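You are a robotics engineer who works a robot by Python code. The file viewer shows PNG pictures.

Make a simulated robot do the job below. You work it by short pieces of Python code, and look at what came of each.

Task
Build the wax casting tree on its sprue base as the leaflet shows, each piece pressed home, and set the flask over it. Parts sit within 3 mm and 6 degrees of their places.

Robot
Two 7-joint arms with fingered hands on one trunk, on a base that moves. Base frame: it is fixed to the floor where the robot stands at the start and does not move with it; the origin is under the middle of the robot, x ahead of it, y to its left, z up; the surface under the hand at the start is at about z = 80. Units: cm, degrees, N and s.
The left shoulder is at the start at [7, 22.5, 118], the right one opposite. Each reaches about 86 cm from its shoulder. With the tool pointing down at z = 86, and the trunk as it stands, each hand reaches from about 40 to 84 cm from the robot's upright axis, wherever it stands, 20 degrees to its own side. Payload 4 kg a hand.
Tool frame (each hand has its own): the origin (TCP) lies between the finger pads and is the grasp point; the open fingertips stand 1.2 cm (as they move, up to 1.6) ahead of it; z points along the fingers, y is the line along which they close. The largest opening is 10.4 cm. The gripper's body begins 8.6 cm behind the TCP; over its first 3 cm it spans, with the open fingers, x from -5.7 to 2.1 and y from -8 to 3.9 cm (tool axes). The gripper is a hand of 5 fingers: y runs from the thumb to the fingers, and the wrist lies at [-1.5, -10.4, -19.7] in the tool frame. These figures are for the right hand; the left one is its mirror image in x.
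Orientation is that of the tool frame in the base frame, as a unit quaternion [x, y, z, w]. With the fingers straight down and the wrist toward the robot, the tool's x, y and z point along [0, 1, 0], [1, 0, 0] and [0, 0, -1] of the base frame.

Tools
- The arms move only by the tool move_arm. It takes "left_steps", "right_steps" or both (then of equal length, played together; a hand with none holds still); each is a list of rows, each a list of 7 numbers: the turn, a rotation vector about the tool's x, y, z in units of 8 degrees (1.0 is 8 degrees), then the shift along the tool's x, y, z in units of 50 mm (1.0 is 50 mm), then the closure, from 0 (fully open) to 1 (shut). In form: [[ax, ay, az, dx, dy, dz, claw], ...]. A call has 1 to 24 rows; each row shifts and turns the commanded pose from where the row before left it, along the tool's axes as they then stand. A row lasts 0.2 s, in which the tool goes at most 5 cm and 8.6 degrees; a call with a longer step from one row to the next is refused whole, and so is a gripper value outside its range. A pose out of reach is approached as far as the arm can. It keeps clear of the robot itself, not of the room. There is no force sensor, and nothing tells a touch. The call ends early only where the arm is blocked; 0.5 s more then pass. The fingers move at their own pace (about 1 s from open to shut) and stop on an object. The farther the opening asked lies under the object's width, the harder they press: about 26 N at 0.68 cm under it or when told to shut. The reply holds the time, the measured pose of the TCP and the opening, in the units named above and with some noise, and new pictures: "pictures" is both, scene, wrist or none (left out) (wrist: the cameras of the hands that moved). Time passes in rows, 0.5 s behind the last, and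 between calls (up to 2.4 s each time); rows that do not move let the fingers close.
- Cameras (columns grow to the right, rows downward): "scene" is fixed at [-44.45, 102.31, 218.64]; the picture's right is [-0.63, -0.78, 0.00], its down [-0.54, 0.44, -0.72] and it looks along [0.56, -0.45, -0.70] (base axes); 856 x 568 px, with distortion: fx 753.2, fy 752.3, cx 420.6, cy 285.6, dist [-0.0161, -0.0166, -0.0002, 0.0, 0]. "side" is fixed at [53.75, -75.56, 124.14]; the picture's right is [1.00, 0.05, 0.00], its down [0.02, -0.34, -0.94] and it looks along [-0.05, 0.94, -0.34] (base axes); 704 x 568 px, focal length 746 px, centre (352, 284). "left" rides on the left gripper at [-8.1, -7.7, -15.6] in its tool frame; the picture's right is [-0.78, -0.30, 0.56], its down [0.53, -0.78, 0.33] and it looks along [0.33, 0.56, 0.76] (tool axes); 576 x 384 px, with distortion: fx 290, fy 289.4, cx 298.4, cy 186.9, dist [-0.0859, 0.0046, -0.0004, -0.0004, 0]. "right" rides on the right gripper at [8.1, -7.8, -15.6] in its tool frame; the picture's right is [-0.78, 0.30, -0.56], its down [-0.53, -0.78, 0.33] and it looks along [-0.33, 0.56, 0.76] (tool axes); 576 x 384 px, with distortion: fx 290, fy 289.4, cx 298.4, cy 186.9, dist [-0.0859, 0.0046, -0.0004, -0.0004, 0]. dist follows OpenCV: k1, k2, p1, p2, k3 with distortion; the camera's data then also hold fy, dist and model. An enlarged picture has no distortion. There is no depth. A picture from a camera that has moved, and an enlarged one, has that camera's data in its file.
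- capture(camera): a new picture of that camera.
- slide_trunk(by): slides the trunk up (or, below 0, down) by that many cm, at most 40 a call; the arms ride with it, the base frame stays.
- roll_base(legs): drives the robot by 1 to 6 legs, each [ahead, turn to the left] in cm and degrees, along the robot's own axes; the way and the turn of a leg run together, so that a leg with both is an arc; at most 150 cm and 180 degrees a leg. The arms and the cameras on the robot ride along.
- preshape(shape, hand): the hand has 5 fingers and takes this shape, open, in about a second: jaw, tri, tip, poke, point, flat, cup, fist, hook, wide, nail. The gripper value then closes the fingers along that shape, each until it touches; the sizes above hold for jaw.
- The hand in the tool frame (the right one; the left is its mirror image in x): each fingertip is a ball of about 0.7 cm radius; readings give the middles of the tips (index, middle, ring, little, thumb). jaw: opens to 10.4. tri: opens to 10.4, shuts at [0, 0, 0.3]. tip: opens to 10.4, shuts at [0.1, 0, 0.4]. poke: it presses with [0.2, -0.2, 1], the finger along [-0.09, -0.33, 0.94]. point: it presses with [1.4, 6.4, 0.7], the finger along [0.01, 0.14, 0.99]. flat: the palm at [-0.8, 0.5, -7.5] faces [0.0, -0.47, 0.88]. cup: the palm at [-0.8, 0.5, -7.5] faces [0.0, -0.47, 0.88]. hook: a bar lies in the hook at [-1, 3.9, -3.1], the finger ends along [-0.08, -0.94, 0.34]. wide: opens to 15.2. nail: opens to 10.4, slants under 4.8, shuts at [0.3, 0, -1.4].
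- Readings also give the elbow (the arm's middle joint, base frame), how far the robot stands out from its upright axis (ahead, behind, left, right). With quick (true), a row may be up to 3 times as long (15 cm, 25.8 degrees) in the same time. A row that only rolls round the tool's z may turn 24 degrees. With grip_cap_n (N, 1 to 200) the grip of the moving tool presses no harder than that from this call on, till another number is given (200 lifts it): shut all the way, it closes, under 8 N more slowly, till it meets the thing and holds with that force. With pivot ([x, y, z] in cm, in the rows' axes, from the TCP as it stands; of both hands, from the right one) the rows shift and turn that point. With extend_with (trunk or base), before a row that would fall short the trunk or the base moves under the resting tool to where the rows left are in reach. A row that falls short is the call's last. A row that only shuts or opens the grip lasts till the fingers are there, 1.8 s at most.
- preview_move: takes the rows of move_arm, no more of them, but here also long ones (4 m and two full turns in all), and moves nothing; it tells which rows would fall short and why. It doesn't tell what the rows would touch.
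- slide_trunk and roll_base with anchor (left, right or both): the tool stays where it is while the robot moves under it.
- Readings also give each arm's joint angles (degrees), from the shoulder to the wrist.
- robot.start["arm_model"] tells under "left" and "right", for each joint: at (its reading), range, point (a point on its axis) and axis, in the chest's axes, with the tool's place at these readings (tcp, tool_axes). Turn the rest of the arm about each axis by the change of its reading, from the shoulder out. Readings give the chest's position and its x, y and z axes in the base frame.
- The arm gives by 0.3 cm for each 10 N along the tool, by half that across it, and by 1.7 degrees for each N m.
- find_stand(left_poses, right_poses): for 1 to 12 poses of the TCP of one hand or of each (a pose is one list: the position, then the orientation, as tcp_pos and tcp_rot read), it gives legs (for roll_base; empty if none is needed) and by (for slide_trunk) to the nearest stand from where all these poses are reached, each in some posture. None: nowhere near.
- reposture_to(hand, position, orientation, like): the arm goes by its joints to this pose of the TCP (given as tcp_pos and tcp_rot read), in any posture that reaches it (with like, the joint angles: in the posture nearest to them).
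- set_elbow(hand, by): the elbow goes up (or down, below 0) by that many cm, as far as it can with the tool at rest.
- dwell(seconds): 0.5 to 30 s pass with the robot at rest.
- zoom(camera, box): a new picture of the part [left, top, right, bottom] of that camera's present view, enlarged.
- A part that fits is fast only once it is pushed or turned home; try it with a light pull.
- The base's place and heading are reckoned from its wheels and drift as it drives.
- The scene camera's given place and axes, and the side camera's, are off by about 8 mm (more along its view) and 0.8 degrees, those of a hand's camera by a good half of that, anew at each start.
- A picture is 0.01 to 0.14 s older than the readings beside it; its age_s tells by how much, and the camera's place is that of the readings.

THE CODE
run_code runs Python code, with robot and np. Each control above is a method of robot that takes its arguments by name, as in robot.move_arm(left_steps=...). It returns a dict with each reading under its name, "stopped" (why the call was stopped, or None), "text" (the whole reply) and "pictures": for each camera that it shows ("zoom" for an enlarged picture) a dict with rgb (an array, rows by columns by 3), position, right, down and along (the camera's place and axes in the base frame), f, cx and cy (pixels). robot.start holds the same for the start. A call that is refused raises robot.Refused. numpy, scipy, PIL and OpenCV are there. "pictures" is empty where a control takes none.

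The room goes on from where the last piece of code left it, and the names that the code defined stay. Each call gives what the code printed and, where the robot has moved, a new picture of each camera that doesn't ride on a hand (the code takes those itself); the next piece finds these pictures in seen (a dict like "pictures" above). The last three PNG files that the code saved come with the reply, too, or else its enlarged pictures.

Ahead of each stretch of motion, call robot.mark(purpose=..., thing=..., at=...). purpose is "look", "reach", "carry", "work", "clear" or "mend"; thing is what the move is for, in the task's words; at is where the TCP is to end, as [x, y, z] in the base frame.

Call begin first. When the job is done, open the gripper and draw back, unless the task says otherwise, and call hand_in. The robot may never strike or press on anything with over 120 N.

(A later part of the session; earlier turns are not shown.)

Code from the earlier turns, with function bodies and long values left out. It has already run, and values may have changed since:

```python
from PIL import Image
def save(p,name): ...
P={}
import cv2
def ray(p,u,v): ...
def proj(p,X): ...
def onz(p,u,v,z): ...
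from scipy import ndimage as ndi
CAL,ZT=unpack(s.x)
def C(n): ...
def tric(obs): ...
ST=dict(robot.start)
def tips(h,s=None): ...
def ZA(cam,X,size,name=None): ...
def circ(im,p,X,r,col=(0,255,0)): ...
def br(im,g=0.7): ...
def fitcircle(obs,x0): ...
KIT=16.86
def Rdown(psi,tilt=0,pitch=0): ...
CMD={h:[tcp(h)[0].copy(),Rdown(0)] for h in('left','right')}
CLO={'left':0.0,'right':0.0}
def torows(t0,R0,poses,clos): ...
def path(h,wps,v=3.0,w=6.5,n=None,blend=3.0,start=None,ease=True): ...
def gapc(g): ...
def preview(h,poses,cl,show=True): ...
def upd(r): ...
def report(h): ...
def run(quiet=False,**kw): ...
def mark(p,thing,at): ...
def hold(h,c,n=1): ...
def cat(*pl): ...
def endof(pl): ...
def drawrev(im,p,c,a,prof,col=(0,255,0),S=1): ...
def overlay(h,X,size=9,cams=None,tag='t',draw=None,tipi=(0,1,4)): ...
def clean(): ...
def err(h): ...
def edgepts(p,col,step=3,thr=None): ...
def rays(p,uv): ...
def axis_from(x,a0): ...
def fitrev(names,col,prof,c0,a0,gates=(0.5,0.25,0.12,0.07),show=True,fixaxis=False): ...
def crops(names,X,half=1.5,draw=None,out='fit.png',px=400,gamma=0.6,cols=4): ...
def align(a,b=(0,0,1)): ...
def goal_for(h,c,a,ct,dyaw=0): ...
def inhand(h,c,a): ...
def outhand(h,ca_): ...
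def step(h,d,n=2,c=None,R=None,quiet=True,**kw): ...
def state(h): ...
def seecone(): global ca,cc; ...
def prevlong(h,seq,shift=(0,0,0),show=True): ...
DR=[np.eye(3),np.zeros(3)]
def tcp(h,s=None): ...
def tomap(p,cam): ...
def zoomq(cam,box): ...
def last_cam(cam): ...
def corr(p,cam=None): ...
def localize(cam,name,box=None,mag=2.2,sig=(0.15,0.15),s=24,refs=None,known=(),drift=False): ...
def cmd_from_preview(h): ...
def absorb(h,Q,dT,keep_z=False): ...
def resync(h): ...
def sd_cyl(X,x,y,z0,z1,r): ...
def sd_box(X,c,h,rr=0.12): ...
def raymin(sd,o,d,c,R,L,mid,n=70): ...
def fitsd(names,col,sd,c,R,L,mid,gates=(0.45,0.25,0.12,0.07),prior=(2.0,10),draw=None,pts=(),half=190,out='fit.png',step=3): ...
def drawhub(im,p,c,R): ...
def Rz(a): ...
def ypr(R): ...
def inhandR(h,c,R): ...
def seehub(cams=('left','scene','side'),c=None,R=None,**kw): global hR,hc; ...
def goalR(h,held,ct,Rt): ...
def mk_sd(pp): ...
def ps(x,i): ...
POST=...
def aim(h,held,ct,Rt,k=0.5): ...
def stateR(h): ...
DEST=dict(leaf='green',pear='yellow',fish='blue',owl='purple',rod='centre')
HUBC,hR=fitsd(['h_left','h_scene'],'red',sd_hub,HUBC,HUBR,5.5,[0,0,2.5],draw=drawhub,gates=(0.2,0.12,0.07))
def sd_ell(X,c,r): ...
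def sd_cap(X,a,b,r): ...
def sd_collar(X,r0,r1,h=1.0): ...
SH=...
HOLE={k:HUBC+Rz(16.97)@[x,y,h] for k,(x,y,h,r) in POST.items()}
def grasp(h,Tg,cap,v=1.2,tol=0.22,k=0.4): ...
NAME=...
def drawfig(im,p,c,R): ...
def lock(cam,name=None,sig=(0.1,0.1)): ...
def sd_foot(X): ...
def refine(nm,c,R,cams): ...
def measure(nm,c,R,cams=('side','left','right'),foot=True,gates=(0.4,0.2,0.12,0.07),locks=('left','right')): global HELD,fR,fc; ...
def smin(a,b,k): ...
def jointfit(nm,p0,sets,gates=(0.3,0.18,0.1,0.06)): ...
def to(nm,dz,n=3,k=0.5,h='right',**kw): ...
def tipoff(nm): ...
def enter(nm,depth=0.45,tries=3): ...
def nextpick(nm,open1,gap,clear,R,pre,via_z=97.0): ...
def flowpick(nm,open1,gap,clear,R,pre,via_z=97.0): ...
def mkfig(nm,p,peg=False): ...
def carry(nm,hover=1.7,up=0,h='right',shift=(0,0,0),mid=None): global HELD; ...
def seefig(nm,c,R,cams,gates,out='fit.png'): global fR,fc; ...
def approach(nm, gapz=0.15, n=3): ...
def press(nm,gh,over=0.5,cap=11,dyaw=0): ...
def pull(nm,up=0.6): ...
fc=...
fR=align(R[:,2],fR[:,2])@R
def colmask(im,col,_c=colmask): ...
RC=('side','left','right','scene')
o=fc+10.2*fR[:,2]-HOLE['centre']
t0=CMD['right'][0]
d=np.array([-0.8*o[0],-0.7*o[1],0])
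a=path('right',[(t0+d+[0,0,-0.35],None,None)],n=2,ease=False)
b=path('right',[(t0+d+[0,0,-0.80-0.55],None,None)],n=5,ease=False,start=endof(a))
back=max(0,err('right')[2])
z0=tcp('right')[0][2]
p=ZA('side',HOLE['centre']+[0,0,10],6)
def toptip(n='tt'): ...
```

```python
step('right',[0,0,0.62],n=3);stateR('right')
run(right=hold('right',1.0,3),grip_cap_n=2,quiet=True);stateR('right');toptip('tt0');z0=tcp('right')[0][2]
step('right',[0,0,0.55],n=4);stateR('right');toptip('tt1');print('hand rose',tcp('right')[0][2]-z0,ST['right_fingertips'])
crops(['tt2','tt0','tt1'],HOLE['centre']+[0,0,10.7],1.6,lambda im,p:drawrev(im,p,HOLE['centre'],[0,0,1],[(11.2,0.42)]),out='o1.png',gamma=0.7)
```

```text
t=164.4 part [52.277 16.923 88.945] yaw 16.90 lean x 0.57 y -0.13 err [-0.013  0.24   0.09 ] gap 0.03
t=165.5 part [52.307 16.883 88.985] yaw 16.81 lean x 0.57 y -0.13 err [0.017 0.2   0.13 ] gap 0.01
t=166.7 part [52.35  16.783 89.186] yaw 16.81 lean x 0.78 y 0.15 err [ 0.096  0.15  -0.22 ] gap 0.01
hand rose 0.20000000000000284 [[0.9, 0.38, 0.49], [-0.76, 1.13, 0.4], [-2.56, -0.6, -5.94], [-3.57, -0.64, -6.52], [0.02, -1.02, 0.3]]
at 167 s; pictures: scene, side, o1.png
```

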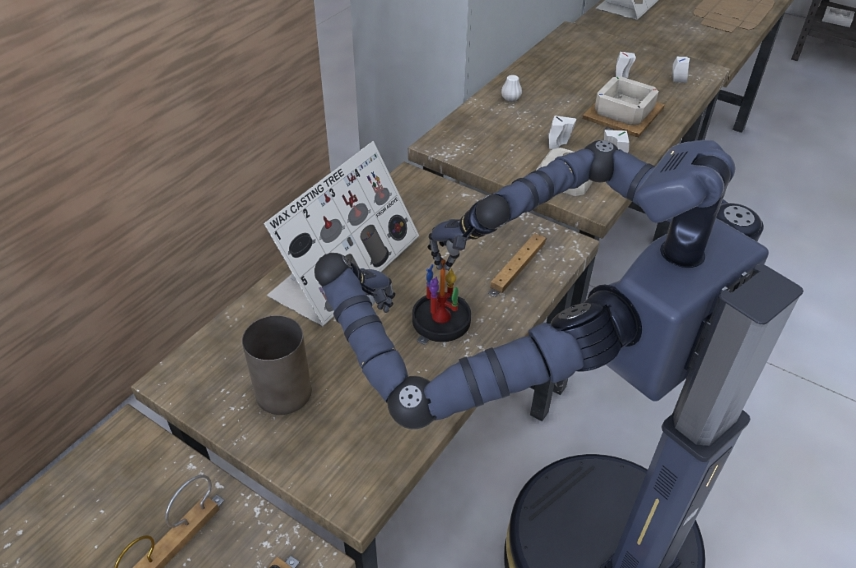

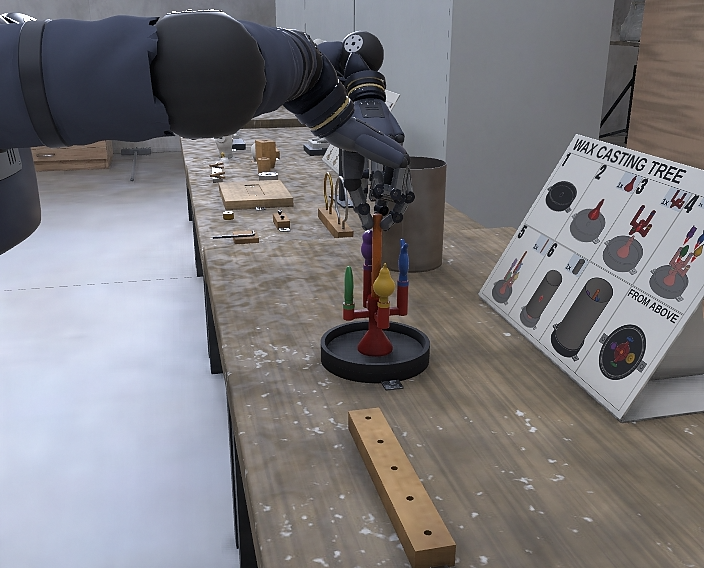

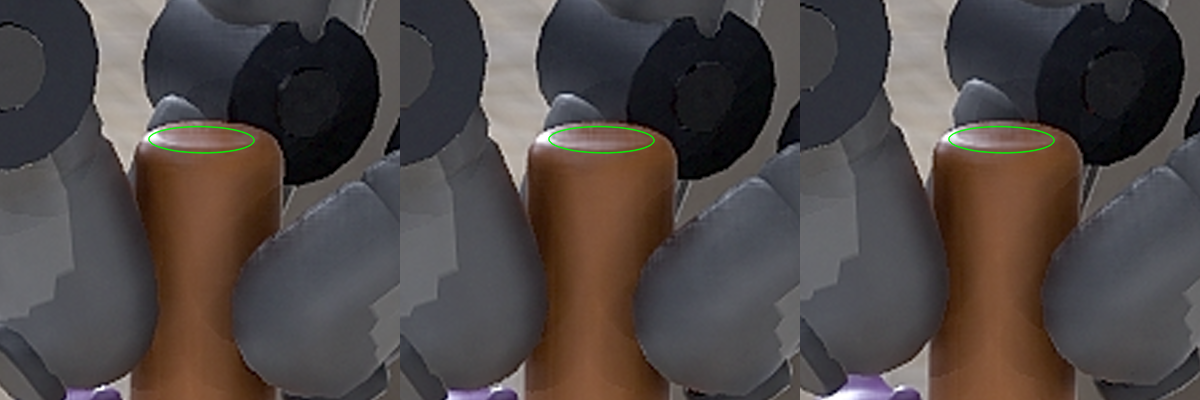

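```python
import inspect, time
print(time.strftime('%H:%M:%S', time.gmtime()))
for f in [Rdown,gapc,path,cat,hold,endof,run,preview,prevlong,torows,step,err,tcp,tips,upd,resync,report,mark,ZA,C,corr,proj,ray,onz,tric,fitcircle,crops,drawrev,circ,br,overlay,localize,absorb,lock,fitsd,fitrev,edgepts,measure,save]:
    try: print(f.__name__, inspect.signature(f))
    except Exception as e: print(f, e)
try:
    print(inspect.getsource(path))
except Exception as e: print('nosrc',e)
print({k:(v if k not in('text','pictures') else '...') for k,v in ST.items()})
print(CAL if 'CAL' in globals() else None)
print(DR)
p=robot.capture(camera='scene')['pictures']['scene']; save(p,'scene_now')
p=robot.capture(camera='side')['pictures']['side']; save(p,'side_now')
p=robot.capture(camera='left')['pictures']['left']; save(p,'left_now')
```

```text
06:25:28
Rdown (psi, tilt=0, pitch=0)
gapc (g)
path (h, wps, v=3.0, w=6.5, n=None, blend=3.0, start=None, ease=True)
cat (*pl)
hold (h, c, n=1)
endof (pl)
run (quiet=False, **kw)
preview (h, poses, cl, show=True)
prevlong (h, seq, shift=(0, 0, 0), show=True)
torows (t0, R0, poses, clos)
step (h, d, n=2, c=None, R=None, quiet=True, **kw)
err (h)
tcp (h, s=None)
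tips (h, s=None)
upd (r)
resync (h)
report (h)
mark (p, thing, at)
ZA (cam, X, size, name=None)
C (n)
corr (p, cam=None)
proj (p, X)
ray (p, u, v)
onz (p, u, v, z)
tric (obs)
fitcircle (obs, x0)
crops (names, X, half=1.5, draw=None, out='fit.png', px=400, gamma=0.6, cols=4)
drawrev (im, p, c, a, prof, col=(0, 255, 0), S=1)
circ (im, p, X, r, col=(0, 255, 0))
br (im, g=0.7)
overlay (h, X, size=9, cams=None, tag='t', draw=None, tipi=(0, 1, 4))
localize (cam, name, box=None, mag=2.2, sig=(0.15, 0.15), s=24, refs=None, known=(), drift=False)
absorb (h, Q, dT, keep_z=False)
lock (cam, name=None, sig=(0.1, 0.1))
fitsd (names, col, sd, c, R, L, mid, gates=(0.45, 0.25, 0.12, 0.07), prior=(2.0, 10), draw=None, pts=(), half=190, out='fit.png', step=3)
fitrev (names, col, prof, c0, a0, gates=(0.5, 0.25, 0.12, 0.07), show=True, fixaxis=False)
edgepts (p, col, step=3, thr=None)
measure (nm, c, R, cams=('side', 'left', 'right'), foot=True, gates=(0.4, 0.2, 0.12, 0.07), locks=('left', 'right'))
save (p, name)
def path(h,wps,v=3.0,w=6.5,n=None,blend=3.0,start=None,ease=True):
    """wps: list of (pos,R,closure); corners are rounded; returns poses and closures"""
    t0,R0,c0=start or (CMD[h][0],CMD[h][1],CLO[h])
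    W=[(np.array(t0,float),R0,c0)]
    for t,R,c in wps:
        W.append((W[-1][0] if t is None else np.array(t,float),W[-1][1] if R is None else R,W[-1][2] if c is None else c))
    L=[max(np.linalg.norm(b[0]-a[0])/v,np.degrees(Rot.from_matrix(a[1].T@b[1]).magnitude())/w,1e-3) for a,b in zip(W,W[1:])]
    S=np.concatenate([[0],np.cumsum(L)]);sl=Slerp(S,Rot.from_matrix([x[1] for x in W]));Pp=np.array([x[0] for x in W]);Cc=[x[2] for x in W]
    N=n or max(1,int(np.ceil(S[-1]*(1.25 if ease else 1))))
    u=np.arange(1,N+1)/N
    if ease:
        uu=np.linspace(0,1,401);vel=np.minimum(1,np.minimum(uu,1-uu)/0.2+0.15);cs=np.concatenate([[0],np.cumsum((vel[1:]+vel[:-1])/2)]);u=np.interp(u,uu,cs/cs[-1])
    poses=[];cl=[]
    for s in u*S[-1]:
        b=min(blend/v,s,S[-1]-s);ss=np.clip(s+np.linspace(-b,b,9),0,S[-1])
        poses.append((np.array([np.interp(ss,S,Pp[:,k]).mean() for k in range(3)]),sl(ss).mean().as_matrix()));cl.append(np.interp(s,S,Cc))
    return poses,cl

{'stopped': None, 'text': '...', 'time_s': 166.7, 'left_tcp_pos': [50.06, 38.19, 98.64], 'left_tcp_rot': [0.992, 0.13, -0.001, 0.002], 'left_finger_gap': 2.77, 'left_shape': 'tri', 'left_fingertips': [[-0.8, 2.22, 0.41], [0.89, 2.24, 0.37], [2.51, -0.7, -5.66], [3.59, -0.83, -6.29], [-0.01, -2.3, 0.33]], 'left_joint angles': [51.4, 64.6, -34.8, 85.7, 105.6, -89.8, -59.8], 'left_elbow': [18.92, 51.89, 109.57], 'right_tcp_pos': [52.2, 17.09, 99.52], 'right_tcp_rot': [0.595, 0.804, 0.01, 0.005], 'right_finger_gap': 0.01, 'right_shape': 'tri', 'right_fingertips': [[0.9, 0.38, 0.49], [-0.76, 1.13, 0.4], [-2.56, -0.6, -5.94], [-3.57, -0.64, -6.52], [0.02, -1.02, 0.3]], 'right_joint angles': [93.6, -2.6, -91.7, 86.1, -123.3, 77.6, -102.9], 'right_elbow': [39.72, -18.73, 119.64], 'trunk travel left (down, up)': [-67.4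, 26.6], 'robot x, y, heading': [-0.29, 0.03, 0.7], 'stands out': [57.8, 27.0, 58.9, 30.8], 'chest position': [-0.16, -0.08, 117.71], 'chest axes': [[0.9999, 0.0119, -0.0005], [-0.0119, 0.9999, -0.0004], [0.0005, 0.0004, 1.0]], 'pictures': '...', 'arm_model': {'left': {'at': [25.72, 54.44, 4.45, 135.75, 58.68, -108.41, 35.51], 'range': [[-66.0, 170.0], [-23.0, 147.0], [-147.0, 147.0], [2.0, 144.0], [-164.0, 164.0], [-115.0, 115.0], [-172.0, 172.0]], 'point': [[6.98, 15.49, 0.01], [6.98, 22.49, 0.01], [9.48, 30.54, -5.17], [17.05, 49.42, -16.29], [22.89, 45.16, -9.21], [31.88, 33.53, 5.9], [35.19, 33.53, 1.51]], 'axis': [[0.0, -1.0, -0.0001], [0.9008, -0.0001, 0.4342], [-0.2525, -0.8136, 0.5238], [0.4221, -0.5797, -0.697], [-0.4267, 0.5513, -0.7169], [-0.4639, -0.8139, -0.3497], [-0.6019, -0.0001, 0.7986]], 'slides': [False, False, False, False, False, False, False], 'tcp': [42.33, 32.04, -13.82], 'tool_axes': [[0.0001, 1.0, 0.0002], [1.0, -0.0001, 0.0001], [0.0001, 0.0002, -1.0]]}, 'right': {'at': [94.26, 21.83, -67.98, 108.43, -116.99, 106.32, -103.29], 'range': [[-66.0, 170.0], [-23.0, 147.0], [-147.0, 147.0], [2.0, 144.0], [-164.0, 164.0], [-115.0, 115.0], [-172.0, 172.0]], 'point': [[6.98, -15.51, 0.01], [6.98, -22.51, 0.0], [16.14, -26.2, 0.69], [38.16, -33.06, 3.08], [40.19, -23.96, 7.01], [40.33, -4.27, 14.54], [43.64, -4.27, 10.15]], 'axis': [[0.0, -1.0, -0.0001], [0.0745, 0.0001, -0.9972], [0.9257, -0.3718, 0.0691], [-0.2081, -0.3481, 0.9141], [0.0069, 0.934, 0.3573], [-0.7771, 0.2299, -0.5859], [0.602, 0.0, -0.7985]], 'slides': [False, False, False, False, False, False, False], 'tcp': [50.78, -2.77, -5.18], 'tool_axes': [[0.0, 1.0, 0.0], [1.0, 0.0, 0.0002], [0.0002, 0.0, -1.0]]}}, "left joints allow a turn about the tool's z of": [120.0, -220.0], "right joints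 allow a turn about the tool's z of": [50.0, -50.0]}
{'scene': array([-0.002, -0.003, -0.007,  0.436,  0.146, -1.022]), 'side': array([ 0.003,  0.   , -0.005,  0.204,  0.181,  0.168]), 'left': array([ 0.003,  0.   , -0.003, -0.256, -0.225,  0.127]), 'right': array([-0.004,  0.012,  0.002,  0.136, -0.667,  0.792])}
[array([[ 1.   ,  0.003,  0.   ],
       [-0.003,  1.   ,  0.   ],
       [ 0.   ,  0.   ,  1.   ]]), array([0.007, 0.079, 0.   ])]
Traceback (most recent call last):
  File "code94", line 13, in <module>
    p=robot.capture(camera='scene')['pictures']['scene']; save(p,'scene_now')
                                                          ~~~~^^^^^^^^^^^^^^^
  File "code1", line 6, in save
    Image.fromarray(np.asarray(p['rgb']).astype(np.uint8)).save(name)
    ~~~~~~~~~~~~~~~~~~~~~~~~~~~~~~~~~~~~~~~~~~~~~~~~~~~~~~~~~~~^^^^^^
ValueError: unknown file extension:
at 167 s; pictures: none, as the robot has not moved
```

```python
p=robot.capture(camera='scene')['pictures']['scene']; save(p,'scene_now.png')
p=robot.capture(camera='side')['pictures']['side']; save(p,'side_now.png')
p=robot.capture(camera='left')['pictures']['left']; save(p,'left_now.png')
```

```text
at 167 s; pictures: scene_now.png, side_now.png, left_now.png
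```

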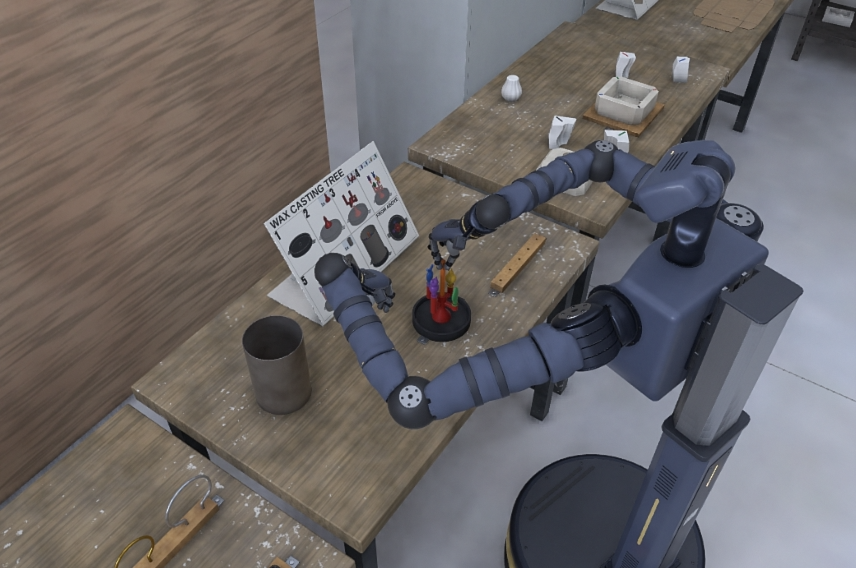

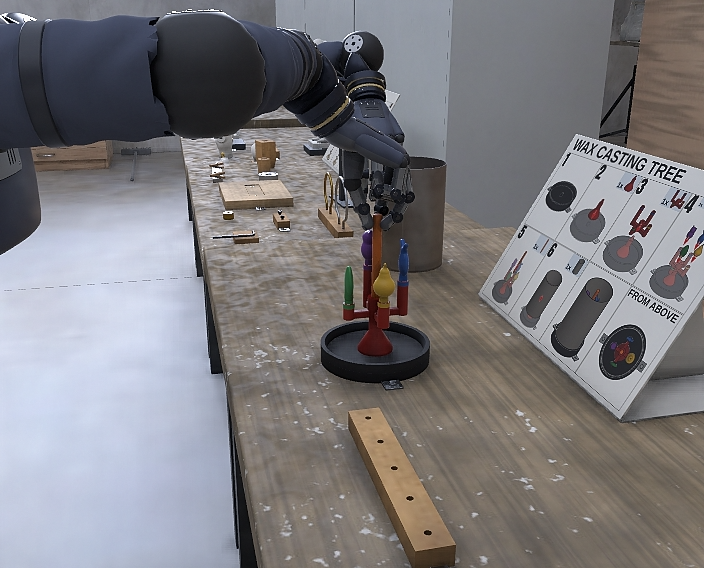

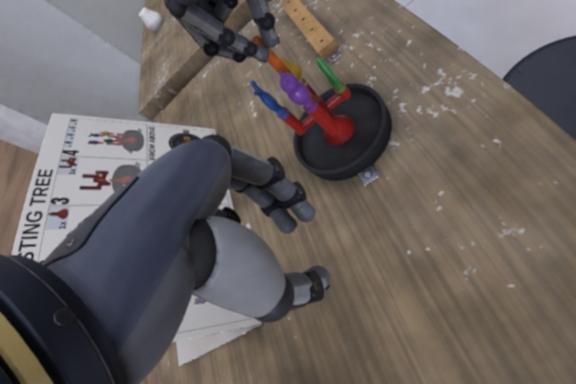

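```python
FL=np.array([57.65,59.9,ZT])
p=ZA('scene',FL+[0,0,9.5],30,'fl_scene'); Image.fromarray(br(p['rgb'],0.8)).save('a.png')
p=ZA('side',FL+[0,0,9.5],26,'fl_side'); Image.fromarray(br(p['rgb'],0.8)).save('b.png')
r=robot.zoom(camera='side',box=[480,230,680,400]); save(r['pictures']['zoom'],'c.png')
```

```text
at 167 s; pictures: a.png, b.png, c.png
```

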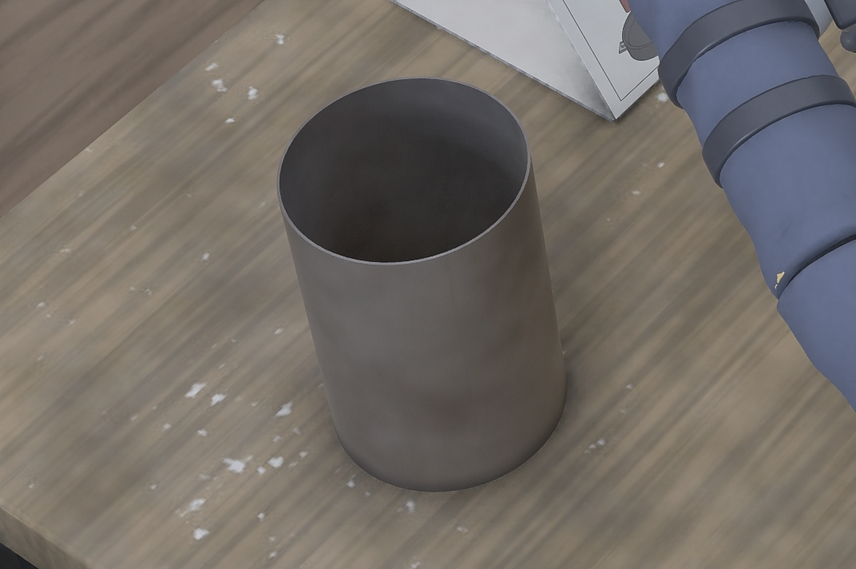

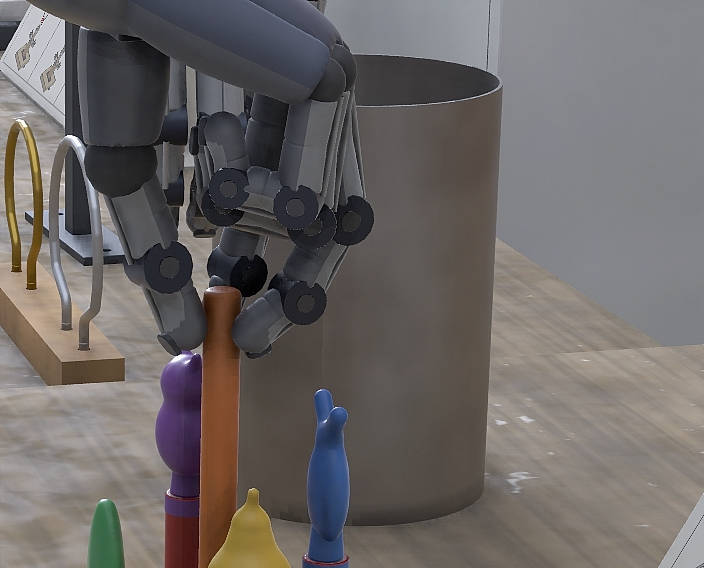

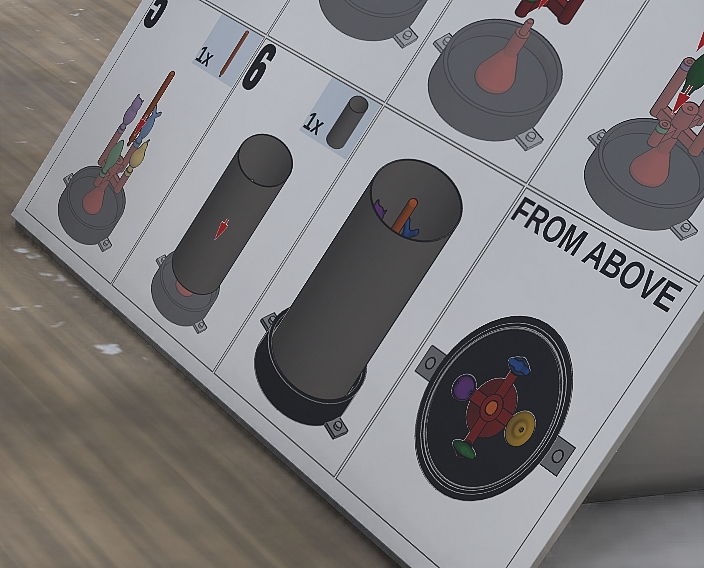

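```python
from scipy.optimize import least_squares
def basis(a):
    a=np.array(a,float)/np.linalg.norm(a);u=np.array([1.,0,0])-a[0]*a;u/=np.linalg.norm(u);return u,np.cross(a,u),a
def cylmodel(q,c,a,R,H,parts):
    """model outline points of a tube (bottom centre c) as seen from q: returns X and tangent T"""
    u,v,a=basis(a);o=q['position']-c;ox,oy,oz=o@u,o@v,o@a;D=np.hypot(ox,oy);th0=np.arctan2(oy,ox);al=np.arccos(min(R/D,1))
    X=[];T=[];L=[]
    def arc(h,ths,lab):
        for t in ths:X.append(c+h*a+R*(np.cos(t)*u+np.sin(t)*v));T.append(-np.sin(t)*u+np.cos(t)*v);L.append(lab)
    if 's' in parts:
        for sg in(1,-1):
            t=th0+sg*al
            for h in np.linspace(0.3,H-0.3,60):X.append(c+h*a+R*(np.cos(t)*u+np.sin(t)*v));T.append(a);L.append('s')
    near=th0+np.linspace(-al,al,60)*0.97;far=th0+np.linspace(al*1.03,2*np.pi-al*1.03,60)
    if 'b' in parts:arc(0,near if oz>0 else far,'b')
    if 't' in parts:arc(H,far if oz>H else near,'t')
    return np.array(X),np.array(T),np.array(L)
def cyledges(p,c,a,R,H,gate,parts='sbt',thr=2.0,mask=None):
    q=corr(p);X,T,L=cylmodel(q,c,a,R,H,parts);uv=proj(q,X);t=proj(q,X+0.05*T)-uv;t/=np.linalg.norm(t,axis=1,keepdims=True);n=np.stack([-t[:,1],t[:,0]],1)
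    sc=((X-q['position'])@q['along'])/q['f'];Hh,W=p['rgb'].shape[:2];out=[]
    im=cv2.GaussianBlur(p['rgb'].astype(np.float32),(0,0),1.0)
    for i in range(len(X)):
        g=max(gate/sc[i],3);
        if not(g+4<uv[i,0]<W-g-5 and g+4<uv[i,1]<Hh-g-5):continue
        if mask is not None and not mask(X[i],uv[i]):continue
        ts=np.arange(-g-1,g+1.01,0.25);Q=uv[i]+ts[:,None,None]*n[i]+np.array([-3,-1.5,0,1.5,3])[None,:,None]*t[i]
        vv=np.stack([ndi.map_coordinates(im[...,k],[Q[...,1],Q[...,0]],order=1).mean(1) for k in range(3)],-1)
        gr=np.linalg.norm(vv[8:]-vv[:-8],axis=1)/2;tt=ts[4:-4];j=gr.argmax()
        if gr[j]<thr or j in(0,len(gr)-1):continue
        out.append((i,*(uv[i]+tt[j]*n[i]),*n[i],sc[i]))
    return np.array(out).reshape(-1,6)
def fitcyl(names,c,a,R,H,gates=(0.5,0.25,0.12),free=(1,1,1,1,1,0,0),parts='sbt',show=True,masks={},prior=None,thr=2.0,out='fit.png'):
    c=np.array(c,float);a=np.array(a,float);fr=np.array(free,bool)
    def unp(x):
        y=np.zeros(7);y[fr]=x;aa=a+np.r_[y[3:5],0]*0.05;return c+y[:3],aa/np.linalg.norm(aa),R+y[5],H+y[6]
    pp=lambda n:parts[n] if isinstance(parts,dict) else parts
    for g in gates:
        E={n:cyledges(P[n],c,a,R,H,g,pp(n),thr,masks.get(n)) for n in names};Qs={n:C(n) for n in names}
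        def res(x,n):
            e=E[n];X,_,_=cylmodel(Qs[n],*unp(x),pp(n));uv=proj(Qs[n],X[e[:,0].astype(int)]) if len(e) else np.zeros((0,2));return ((uv-e[:,1:3])*e[:,3:5]).sum(1)*e[:,5]
        f=lambda x:np.concatenate([res(x,n) for n in names]+[x*0.02])
        s=least_squares(f,np.zeros(fr.sum()),loss='cauchy',f_scale=g/5);RS={n:res(s.x,n) for n in names};c,a,R,H=unp(s.x)
    ims=[]
    for n in names:
        k=abs(RS[n])<0.06;print('  ',n,k.sum(),'of',len(k),'rms %.3f'%RS[n][k].std() if k.any() else '')
        if show:
            im=br(P[n]['rgb'],0.8).copy();X,_,_=cylmodel(Qs[n],c,a,R,H,pp(n))
            for w in proj(Qs[n],X):cv2.circle(im,(int(round(w[0])),int(round(w[1]))),1,(0,255,255),-1) if abs(w).max()<5000 else None
            for e,kk in zip(E[n],k):cv2.circle(im,(int(round(e[1])),int(round(e[2]))),1,(0,255,0) if kk else (255,0,0),-1)
            ims.append(cv2.resize(im,(int(im.shape[1]*568/im.shape[0]),568)))
    if show:Image.fromarray(np.concatenate(ims,1)).save(out)
    print('bottom',c,'lean deg',np.degrees(a[:2]),'R %.3f H %.3f'%(R,H),'top',c+H*a)
    return c,a,R,H
cF,aF,RF,HF=fitcyl(['fl_scene','fl_side'],FL,[0,0,1.],6.43,18.93,free=(1,1,0,0,0,1,1))
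for dz in (0,8,12,16,20):
    print('trunk +',dz)
    prevlong('left',[(np.array([55,55,104.])+[0,0,0],Rdown(-10)),([57.6,59.9,103],Rdown(30)),([57.6,59.9,95.5],Rdown(30)),([57.6,59.9,118.5],Rdown(30)),([52.4,16.9,118.5],Rdown(0)),([52.4,16.9,96.5],Rdown(0))],shift=np.array([0,0,dz]))
```

```text
fl_scene 195 of 232 rms 0.021
   fl_side 115 of 158 rms 0.017
bottom [57.632 59.978 80.045] lean deg [0. 0.] R 6.436 H 18.842 top [57.632 59.978 98.887]
trunk + 0
    left hand would fall short: row 6 (row 6: the arm would meet the other arm; short by 10.7 cm and 0.0 degrees; the last pose is in reach with the trunk moved by 10.0 cm; with extend_with the robot looks for a place from which the rows are in reach)
trunk + 8
    left hand would fall short: row 6 (row 6: the arm would meet the other arm; short by 18.4 cm and 0.0 degrees; another posture of the arm reaches the last pose; with extend_with the robot looks for a place from which the rows are in reach)
trunk + 12
    left hand would fall short: row 5, 6 (row 5: the arm would meet the other arm; short by 0.6 cm and 0.0 degrees; another posture of the arm reaches the last pose; with extend_with the robot looks for a place from which the rows are in reach)
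trunk + 16
    left hand would fall short: row 5, 6 (row 5: the arm would meet the other arm; short by 2.3 cm and 2.0 degrees; another posture of the arm reaches the last pose; with extend_with the robot looks for a place from which the rows are in reach)
trunk + 20
    left hand would fall short: row 5, 6 (row 5: the arm would meet the other arm; short by 2.9 cm and 2.0 degrees; another posture of the arm reaches the last pose; with extend_with the robot looks for a place from which the rows are in reach)
at 167 s; pictures: scene, side, fit.png
```

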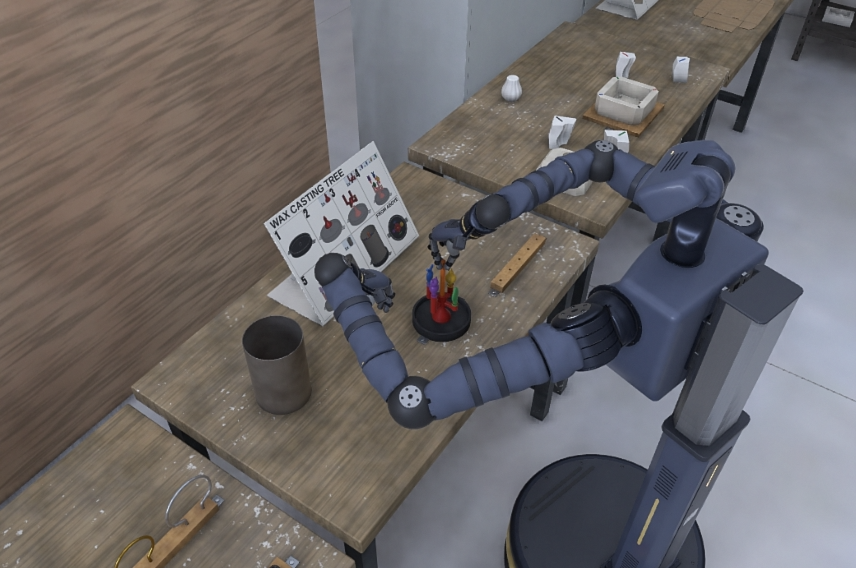

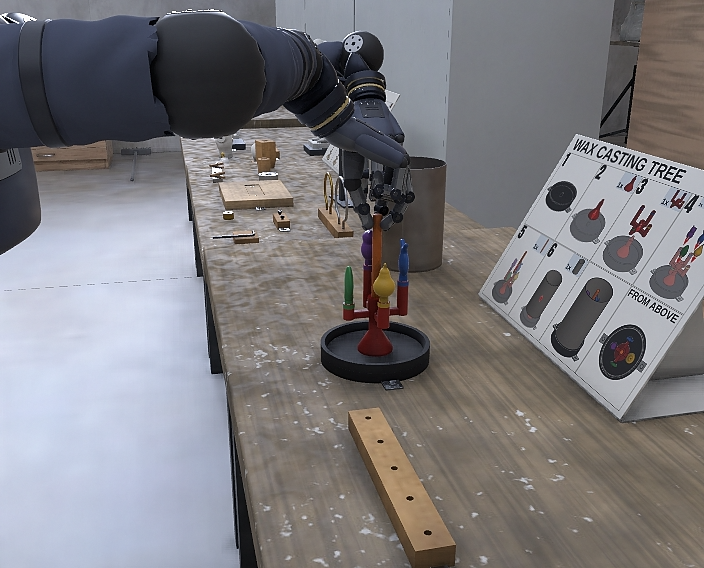

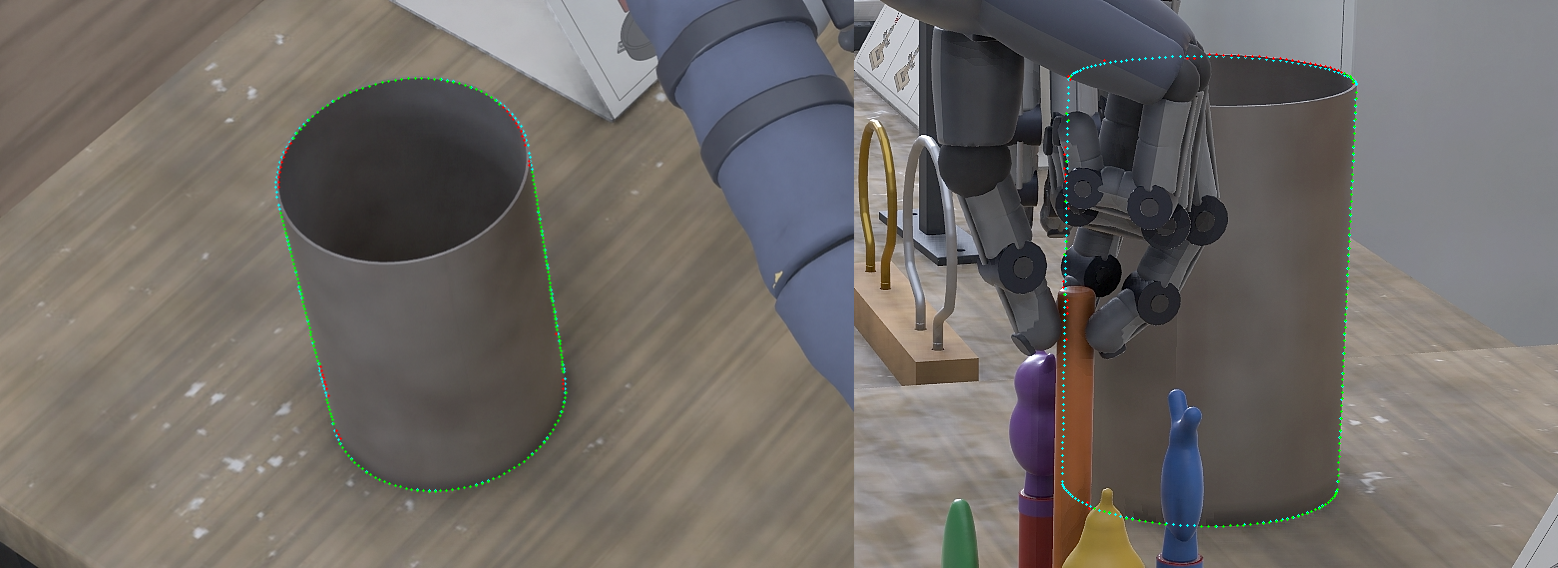

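```python
print(HOLE,DEST,SH,POST)
lock('left')
for cam in ('side','left','scene'):
    p=ZA(cam,HUBC+[0,0,5],20,'tr_'+cam); Image.fromarray(br(p['rgb'],0.75)).save('v_%s.png'%cam)
```

```text
{'centre': array([52.388, 16.884, 89.012]), 'blue': array([55.917, 17.961, 91.012]), 'purple': array([51.311, 20.414, 92.312]), 'green': array([48.858, 15.807, 88.412]), 'yellow': array([53.465, 13.355, 89.712])} {'leaf': 'green', 'pear': 'yellow', 'fish': 'blue', 'owl': 'purple', 'rod': 'centre'} {'leaf': array([0.57 , 0.593, 2.686, 0.483, 1.39 , 2.059, 3.369, 0.479, 0.873, 1.805]), 'fish': array([0.564, 0.491, 2.408, 0.609, 1.119, 1.795, 4.037, 0.99 , 5.129, 0.294]), 'owl': array([0.593, 0.5  , 2.174, 1.074, 1.209, 1.336, 3.811, 0.927, 1.084, 0.902, 0.685, 0.879, 4.863, 0.169]), 'pear': array([ 0.586,  0.505,  2.026,  1.378,  1.396,  1.317,  3.134,  0.744,  0.729,  1.468, -0.101, -0.215,  4.999,  0.165]), 'rod': array([ 0.575, 11.208])} {'centre': (0, 0, 2.8, 1.09), 'blue': (3.69, 0, 4.8, 0.75), 'purple': (0, 3.69, 6.1, 0.75), 'green': (-3.69, 0, 2.2, 0.75), 'yellow': (0, -3.69, 3.5, 0.75)}
lock left 225 of 585 rms 0.020 [ 0.045 -0.013 -0.079] [-0.008 -0.139 -0.058]
at 167 s; pictures: v_side.png, v_left.png, v_scene.png
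```

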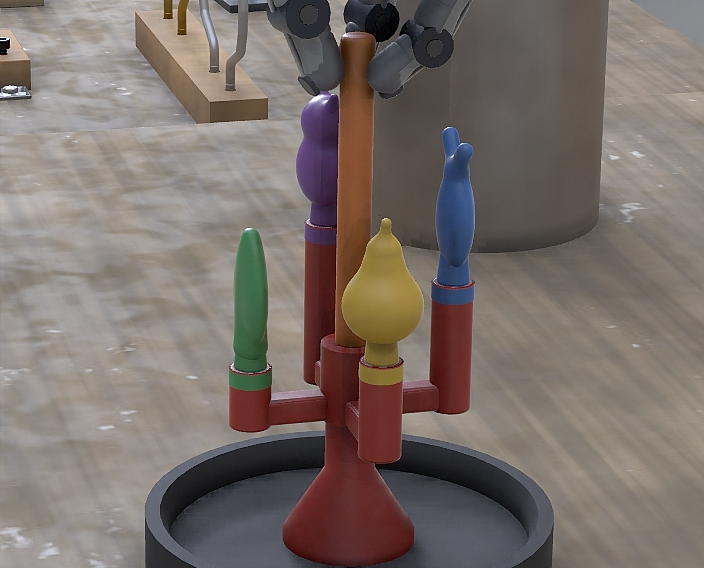

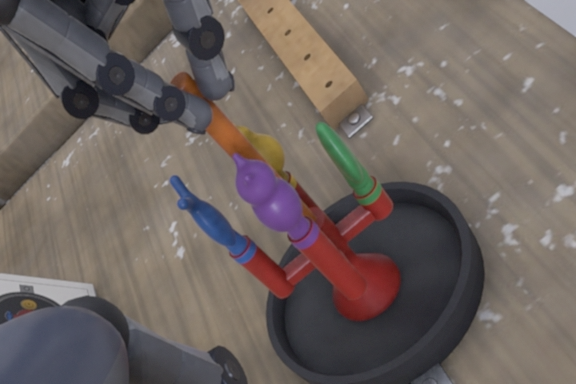

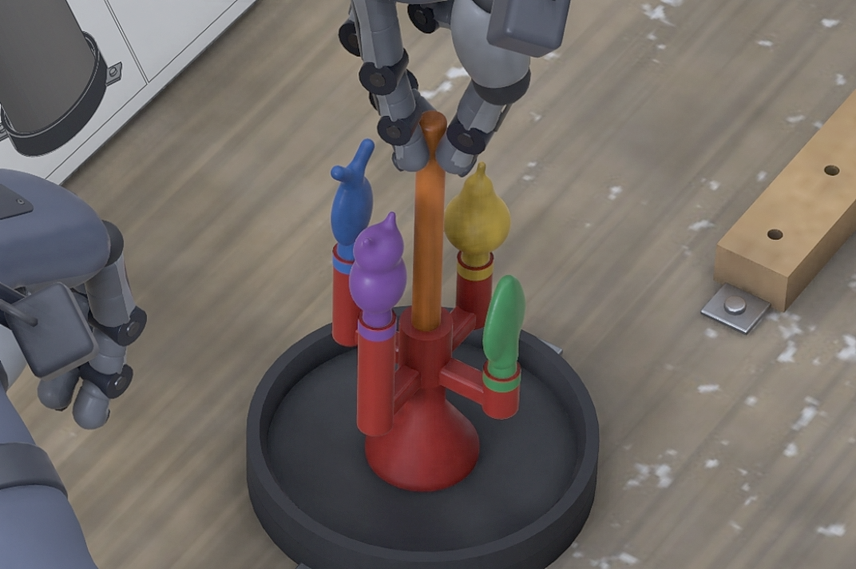

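```python
print(CMD, CLO)
t0=CMD['right'][0]
plR=path('right',[(t0+[0,0,4.5],None,None),([38,-4,103],Rdown(42),None)],v=3.5,blend=1.5)
r=preview('right',*plR)
print(r.keys())
for psi in (0,15,30):
    print(psi); prevlong('left',[([53,48,103.],Rdown(-30)),([57.6,60,102],Rdown(psi)),([57.6,60,95.3],Rdown(psi)),([57.6,60,106],Rdown(psi)),([57.6,60,118.5],Rdown(psi)),([55,40,119.5],Rdown(psi))])
```

```text
{'left': [array([50. , 38. , 98.5]), array([[ 0.966,  0.259, -0.   ],
       [ 0.259, -0.966,  0.   ],
       [ 0.   , -0.   , -1.   ]])], 'right': [array([52.163, 16.86 , 99.74 ]), array([[-0.292,  0.956,  0.02 ],
       [ 0.957,  0.291,  0.012],
       [ 0.006,  0.022, -1.   ]])]} {'left': 0.7115384615384616, 'right': 1.0}
every row is in reach
right fingertips at the last pose, as now bent (base frame): [[37.7, -2.9, 102.4], [39.4, -3.7, 102.5], [39.3, -6.1, 108.9], [40.0, -7.0, 109.4], [37.3, -4.5, 102.6]]
dict_keys(['stopped', 'text', 'every row is in reach', 'right fingertips at the last pose, as now bent (base frame)', 'pictures'])
0
    every row is in reach
15
    every row is in reach
30
    every row is in reach
at 167 s; pictures: scene, side
```

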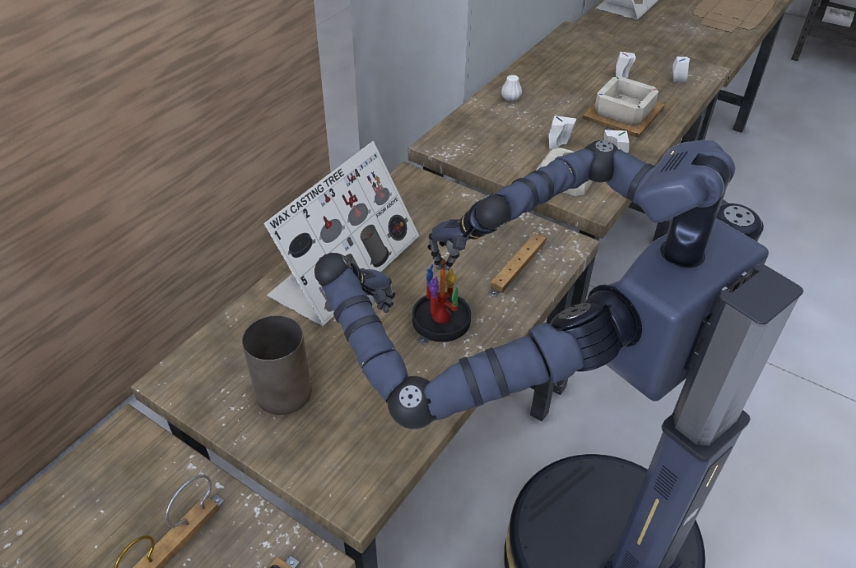

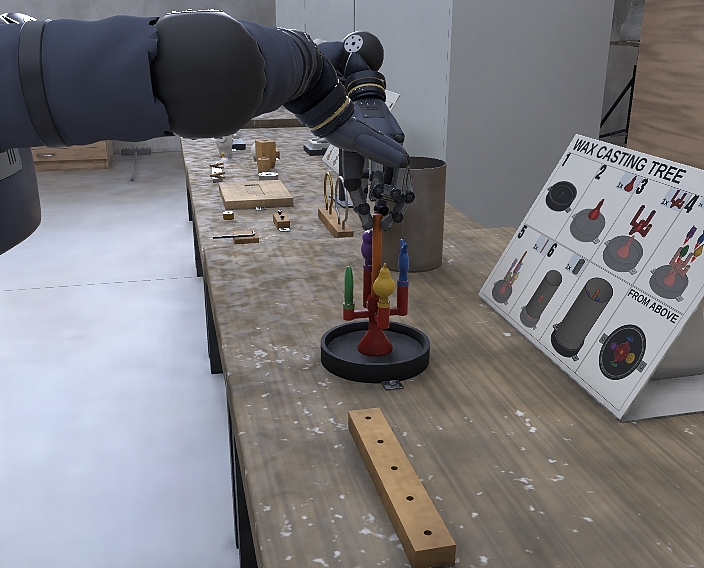

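```python
Tr=np.array([38,-8,101.]);Rr=Rdown(42,0,-12)
camt=Tr+Rr@np.array([8.1,-7.8,-15.6]);ax=[Rr@np.array(v) for v in([-0.78,0.30,-0.56],[-0.53,-0.78,0.33],[-0.33,0.56,0.76])]
for z in (81.5,90,101):
    d=np.array([52.4,16.9,z])-camt;print(z,298+290*(d@ax[0])/(d@ax[2]),187+290*(d@ax[1])/(d@ax[2]),np.linalg.norm(d))
t0=CMD['right'][0].copy();co=gapc(3.2)
plR=cat(hold('right',co,1),path('right',[(t0+[0,0,4.5],None,co),(t0+[-4,-7,5],Rdown(24,0,-3),co),(Tr,Rr,co)],v=3.5,blend=1.5,start=(t0,CMD['right'][1],co)))
for t,R in plR[0]:print(t)
r=preview('right',*plR)
if 'every row is in reach' in r['text']:
    mark('clear','rod',Tr)
    run(right=plR)
```

```text
81.5 212.2367172856539 120.55009129832888 50.60276442735116
90 237.05818073800867 83.81241555991237 45.49235226032861
101 280.3107483791905 19.795287484213873 40.602112060215674
[52.163 16.86  99.74 ]
[ 52.163  16.86  100.908]
[ 52.107  16.762 103.329]
[ 50.948  14.734 104.392]
[ 49.334  11.909 104.594]
[ 47.728   9.096 104.557]
[ 46.141   6.307 103.996]
[ 44.555   3.52  103.412]
[ 42.969   0.733 102.829]
[ 41.383  -2.055 102.245]
[ 39.798  -4.841 101.662]
[ 38.568  -7.001 101.209]
[ 38.  -8. 101.]
right hand would fall short: row 12, 13 (row 12: joint 4 at its end (1 is at the shoulder); short by 1.5 cm and 1.0 degrees; the last pose is in reach with the trunk moved by -10.0 cm; with extend_with the robot looks for a place from which the rows are in reach)
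right fingertips at the last pose, as now bent (base frame): [[37.8, -6.8, 100.6], [39.5, -7.7, 100.8], [38.4, -10.9, 106.7], [39.0, -11.9, 107.2], [37.4, -8.5, 100.5]]
at 167 s; pictures: scene, side
```

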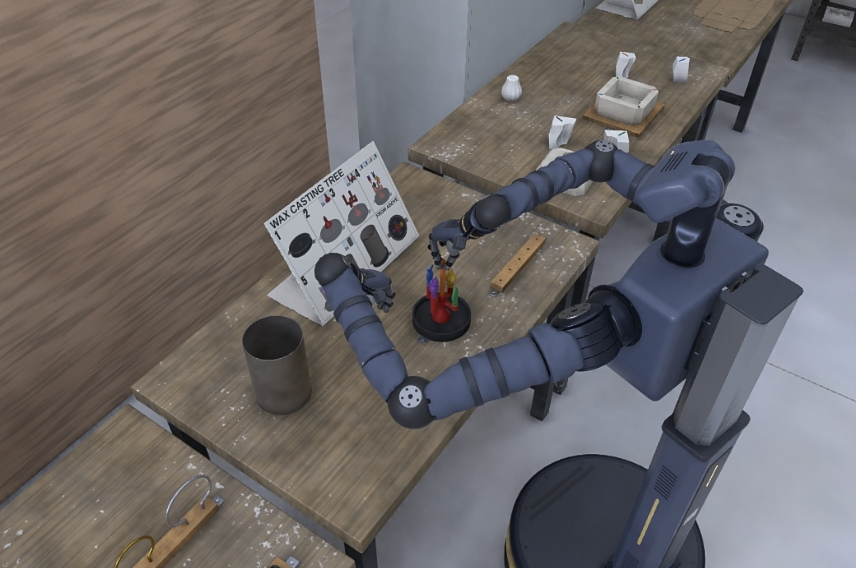

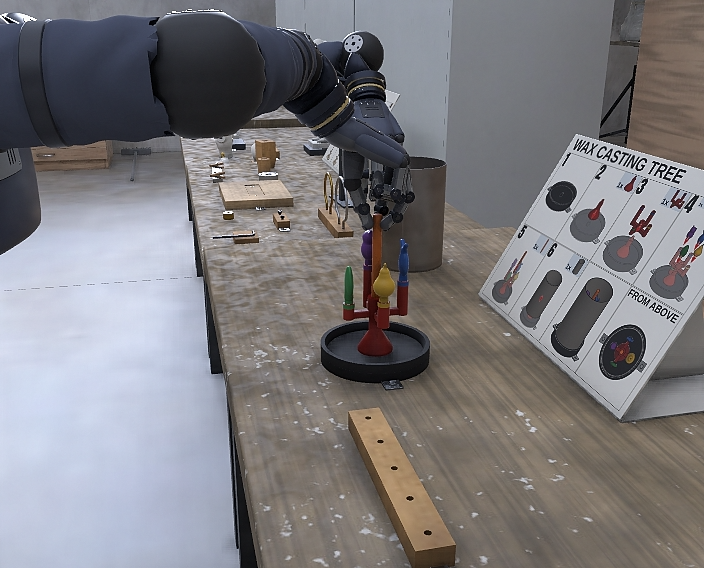

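```python
Tr=np.array([41,-8.5,101.]);Rr=Rdown(42,0,-7)
t0=CMD['right'][0].copy();co=gapc(3.2)
plR=cat(hold('right',co,1),path('right',[(t0+[0,0,4.5],None,co),(t0+[-3,-7,5],Rdown(24,0,-2),co*0.8),(Tr,Rr,0)],v=3.5,blend=1.5,start=(t0,CMD['right'][1],co)))
r=preview('right',*plR)
if 'every row is in reach' in r['text']:
    mark('clear','rod',Tr)
    run(right=plR)
    save(robot.capture(camera='right')['pictures']['right'],'right_now.png')
```

```text
every row is in reach
right fingertips at the last pose, as now bent (base frame): [[40.8, -7.4, 100.5], [42.4, -8.2, 100.7], [41.7, -11.1, 106.8], [42.4, -12.0, 107.3], [40.3, -9.0, 100.5]]
right t=170.8 tcp [ 41.212  -8.197 101.02 ] err [0.212 0.303 0.02 ] rot err [-0.034 -0.139 -0.073] gap 9.67 stopped None
   joints [91.7, 55.9, -88.3, 139.2, -119.4, 59.9, -129.7] elbow [27.54, -48.66, 118.58] chest [-0.2, -0.11, 117.73]
   tips [[0.9, 5.8, 0.29], [-0.89, 5.92, 0.39], [-2.48, -0.69, -5.54], [-3.7, -0.77, -6.23], [0.0, -5.85, 0.19]]
at 171 s; pictures: scene, side, right_now.png
```

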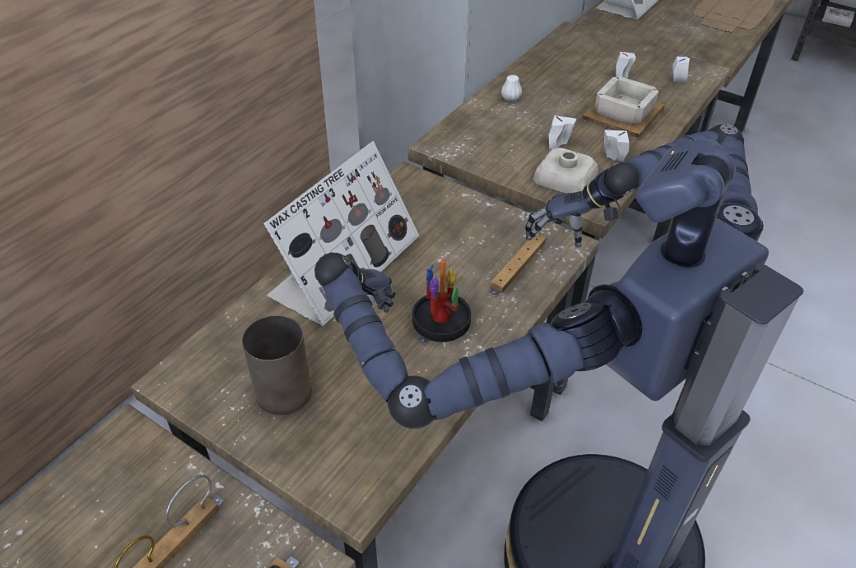

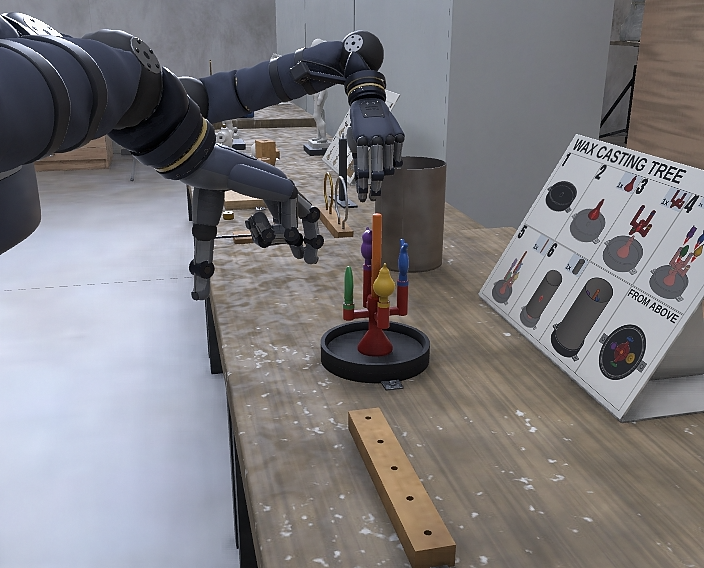

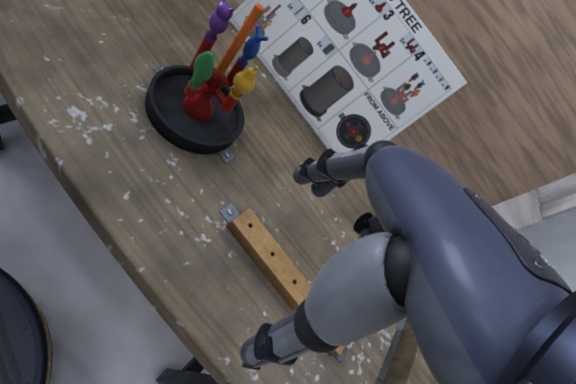

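```python
lock('left');lock('right')
for nm in ('leaf','pear','fish','owl','rod'):
    print('---',nm)
    try:
        seefig(nm,HOLE[DEST[nm]].copy(),Rz(KIT),('side','left','right','scene'),gates=(0.25,0.15,0.1,0.06),out='f_%s.png'%nm)
        print('=>',ypr(fR),'off',fc-HOLE[DEST[nm]])
    except Exception as e:
        import traceback;traceback.print_exc()
ims=[]
for cam in ('side','left','right','scene'):
    p=ZA(cam,HUBC+[0,0,6],18,'tr_'+cam);im=br(p['rgb'],0.75);ims.append(cv2.resize(im,(int(im.shape[1]*568/im.shape[0]),568),interpolation=cv2.INTER_CUBIC))
Image.fromarray(np.concatenate(ims[:2],1)).save('v1.png');Image.fromarray(np.concatenate(ims[2:],1)).save('v2.png')
```

```text
lock left 229 of 586 rms 0.020 [ 0.001 -0.021 -0.062] [ 0.026 -0.135 -0.013]
lock right 267 of 719 rms 0.019 [0.008 0.234 0.019] [ 0.126 -0.014 -0.113]
--- leaf
   t_side 244 of 351 rms 0.019 mean -0.001
   t_left 172 of 274 rms 0.021 mean 0.005
   t_right 167 of 326 rms 0.034 mean 0.014
   t_scene 110 of 159 rms 0.022 mean 0.010
leaf [48.849 15.817 88.453] yaw 18.86 lean x 0.05 y 0.07 shoulder off [-0.01   0.01   0.041] tip off [-0.011  0.009 -0.989]
=> yaw 18.86 lean x 0.05 y 0.07 off [-0.01   0.01   0.041]
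--- pear
   t_side 279 of 1229 rms 0.029 mean 0.007
   t_left 122 of 1054 rms 0.019 mean -0.009
   t_right 248 of 876 rms 0.019 mean -0.006
   t_scene 116 of 589 rms 0.028 mean -0.012
pear [53.445 13.359 89.706] yaw 15.36 lean x 0.29 y 0.16 shoulder off [-0.02   0.004 -0.007] tip off [-0.025  0.001 -1.036]
=> yaw 16.86 lean x 0.29 y 0.16 off [-0.02   0.004 -0.007]
--- fish
   t_side 243 of 373 rms 0.031 mean 0.017
   t_left 246 of 324 rms 0.019 mean -0.008
   t_right 290 of 363 rms 0.024 mean 0.001
   t_scene 120 of 307 rms 0.020 mean 0.005
fish [55.92  17.98  90.967] yaw 14.34 lean x 0.09 y -0.20 shoulder off [ 0.003  0.019 -0.045] tip off [ 0.002  0.022 -1.075]
=> yaw 14.34 lean x 0.09 y -0.20 off [ 0.003  0.019 -0.045]
--- owl
   t_side 154 of 461 rms 0.025 mean 0.004
   t_left 235 of 494 rms 0.019 mean 0.007
   t_right 209 of 448 rms 0.025 mean 0.006
   t_scene 117 of 232 rms 0.020 mean 0.017
owl [51.29  20.429 92.325] yaw 16.23 lean x 0.10 y -0.01 shoulder off [-0.021  0.015  0.013] tip off [-0.022  0.016 -1.017]
=> yaw 16.23 lean x 0.10 y -0.01 off [-0.021  0.015  0.013]
--- rod
   t_side 413 of 956 rms 0.018 mean 0.019
   t_left 153 of 322 rms 0.021 mean -0.005
   t_right 227 of 657 rms 0.014 mean -0.000
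   t_scene 231 of 447 rms 0.013 mean 0.002
rod [52.364 16.91  89.024] yaw 16.86 lean x 0.08 y 0.02 shoulder off [-0.024  0.025  0.012] tip off [-0.025  0.025 -1.018]
=> yaw 16.86 lean x 0.08 y 0.02 off [-0.024  0.025  0.012]
at 192 s; pictures: f_owl.png, v1.png, v2.png
```

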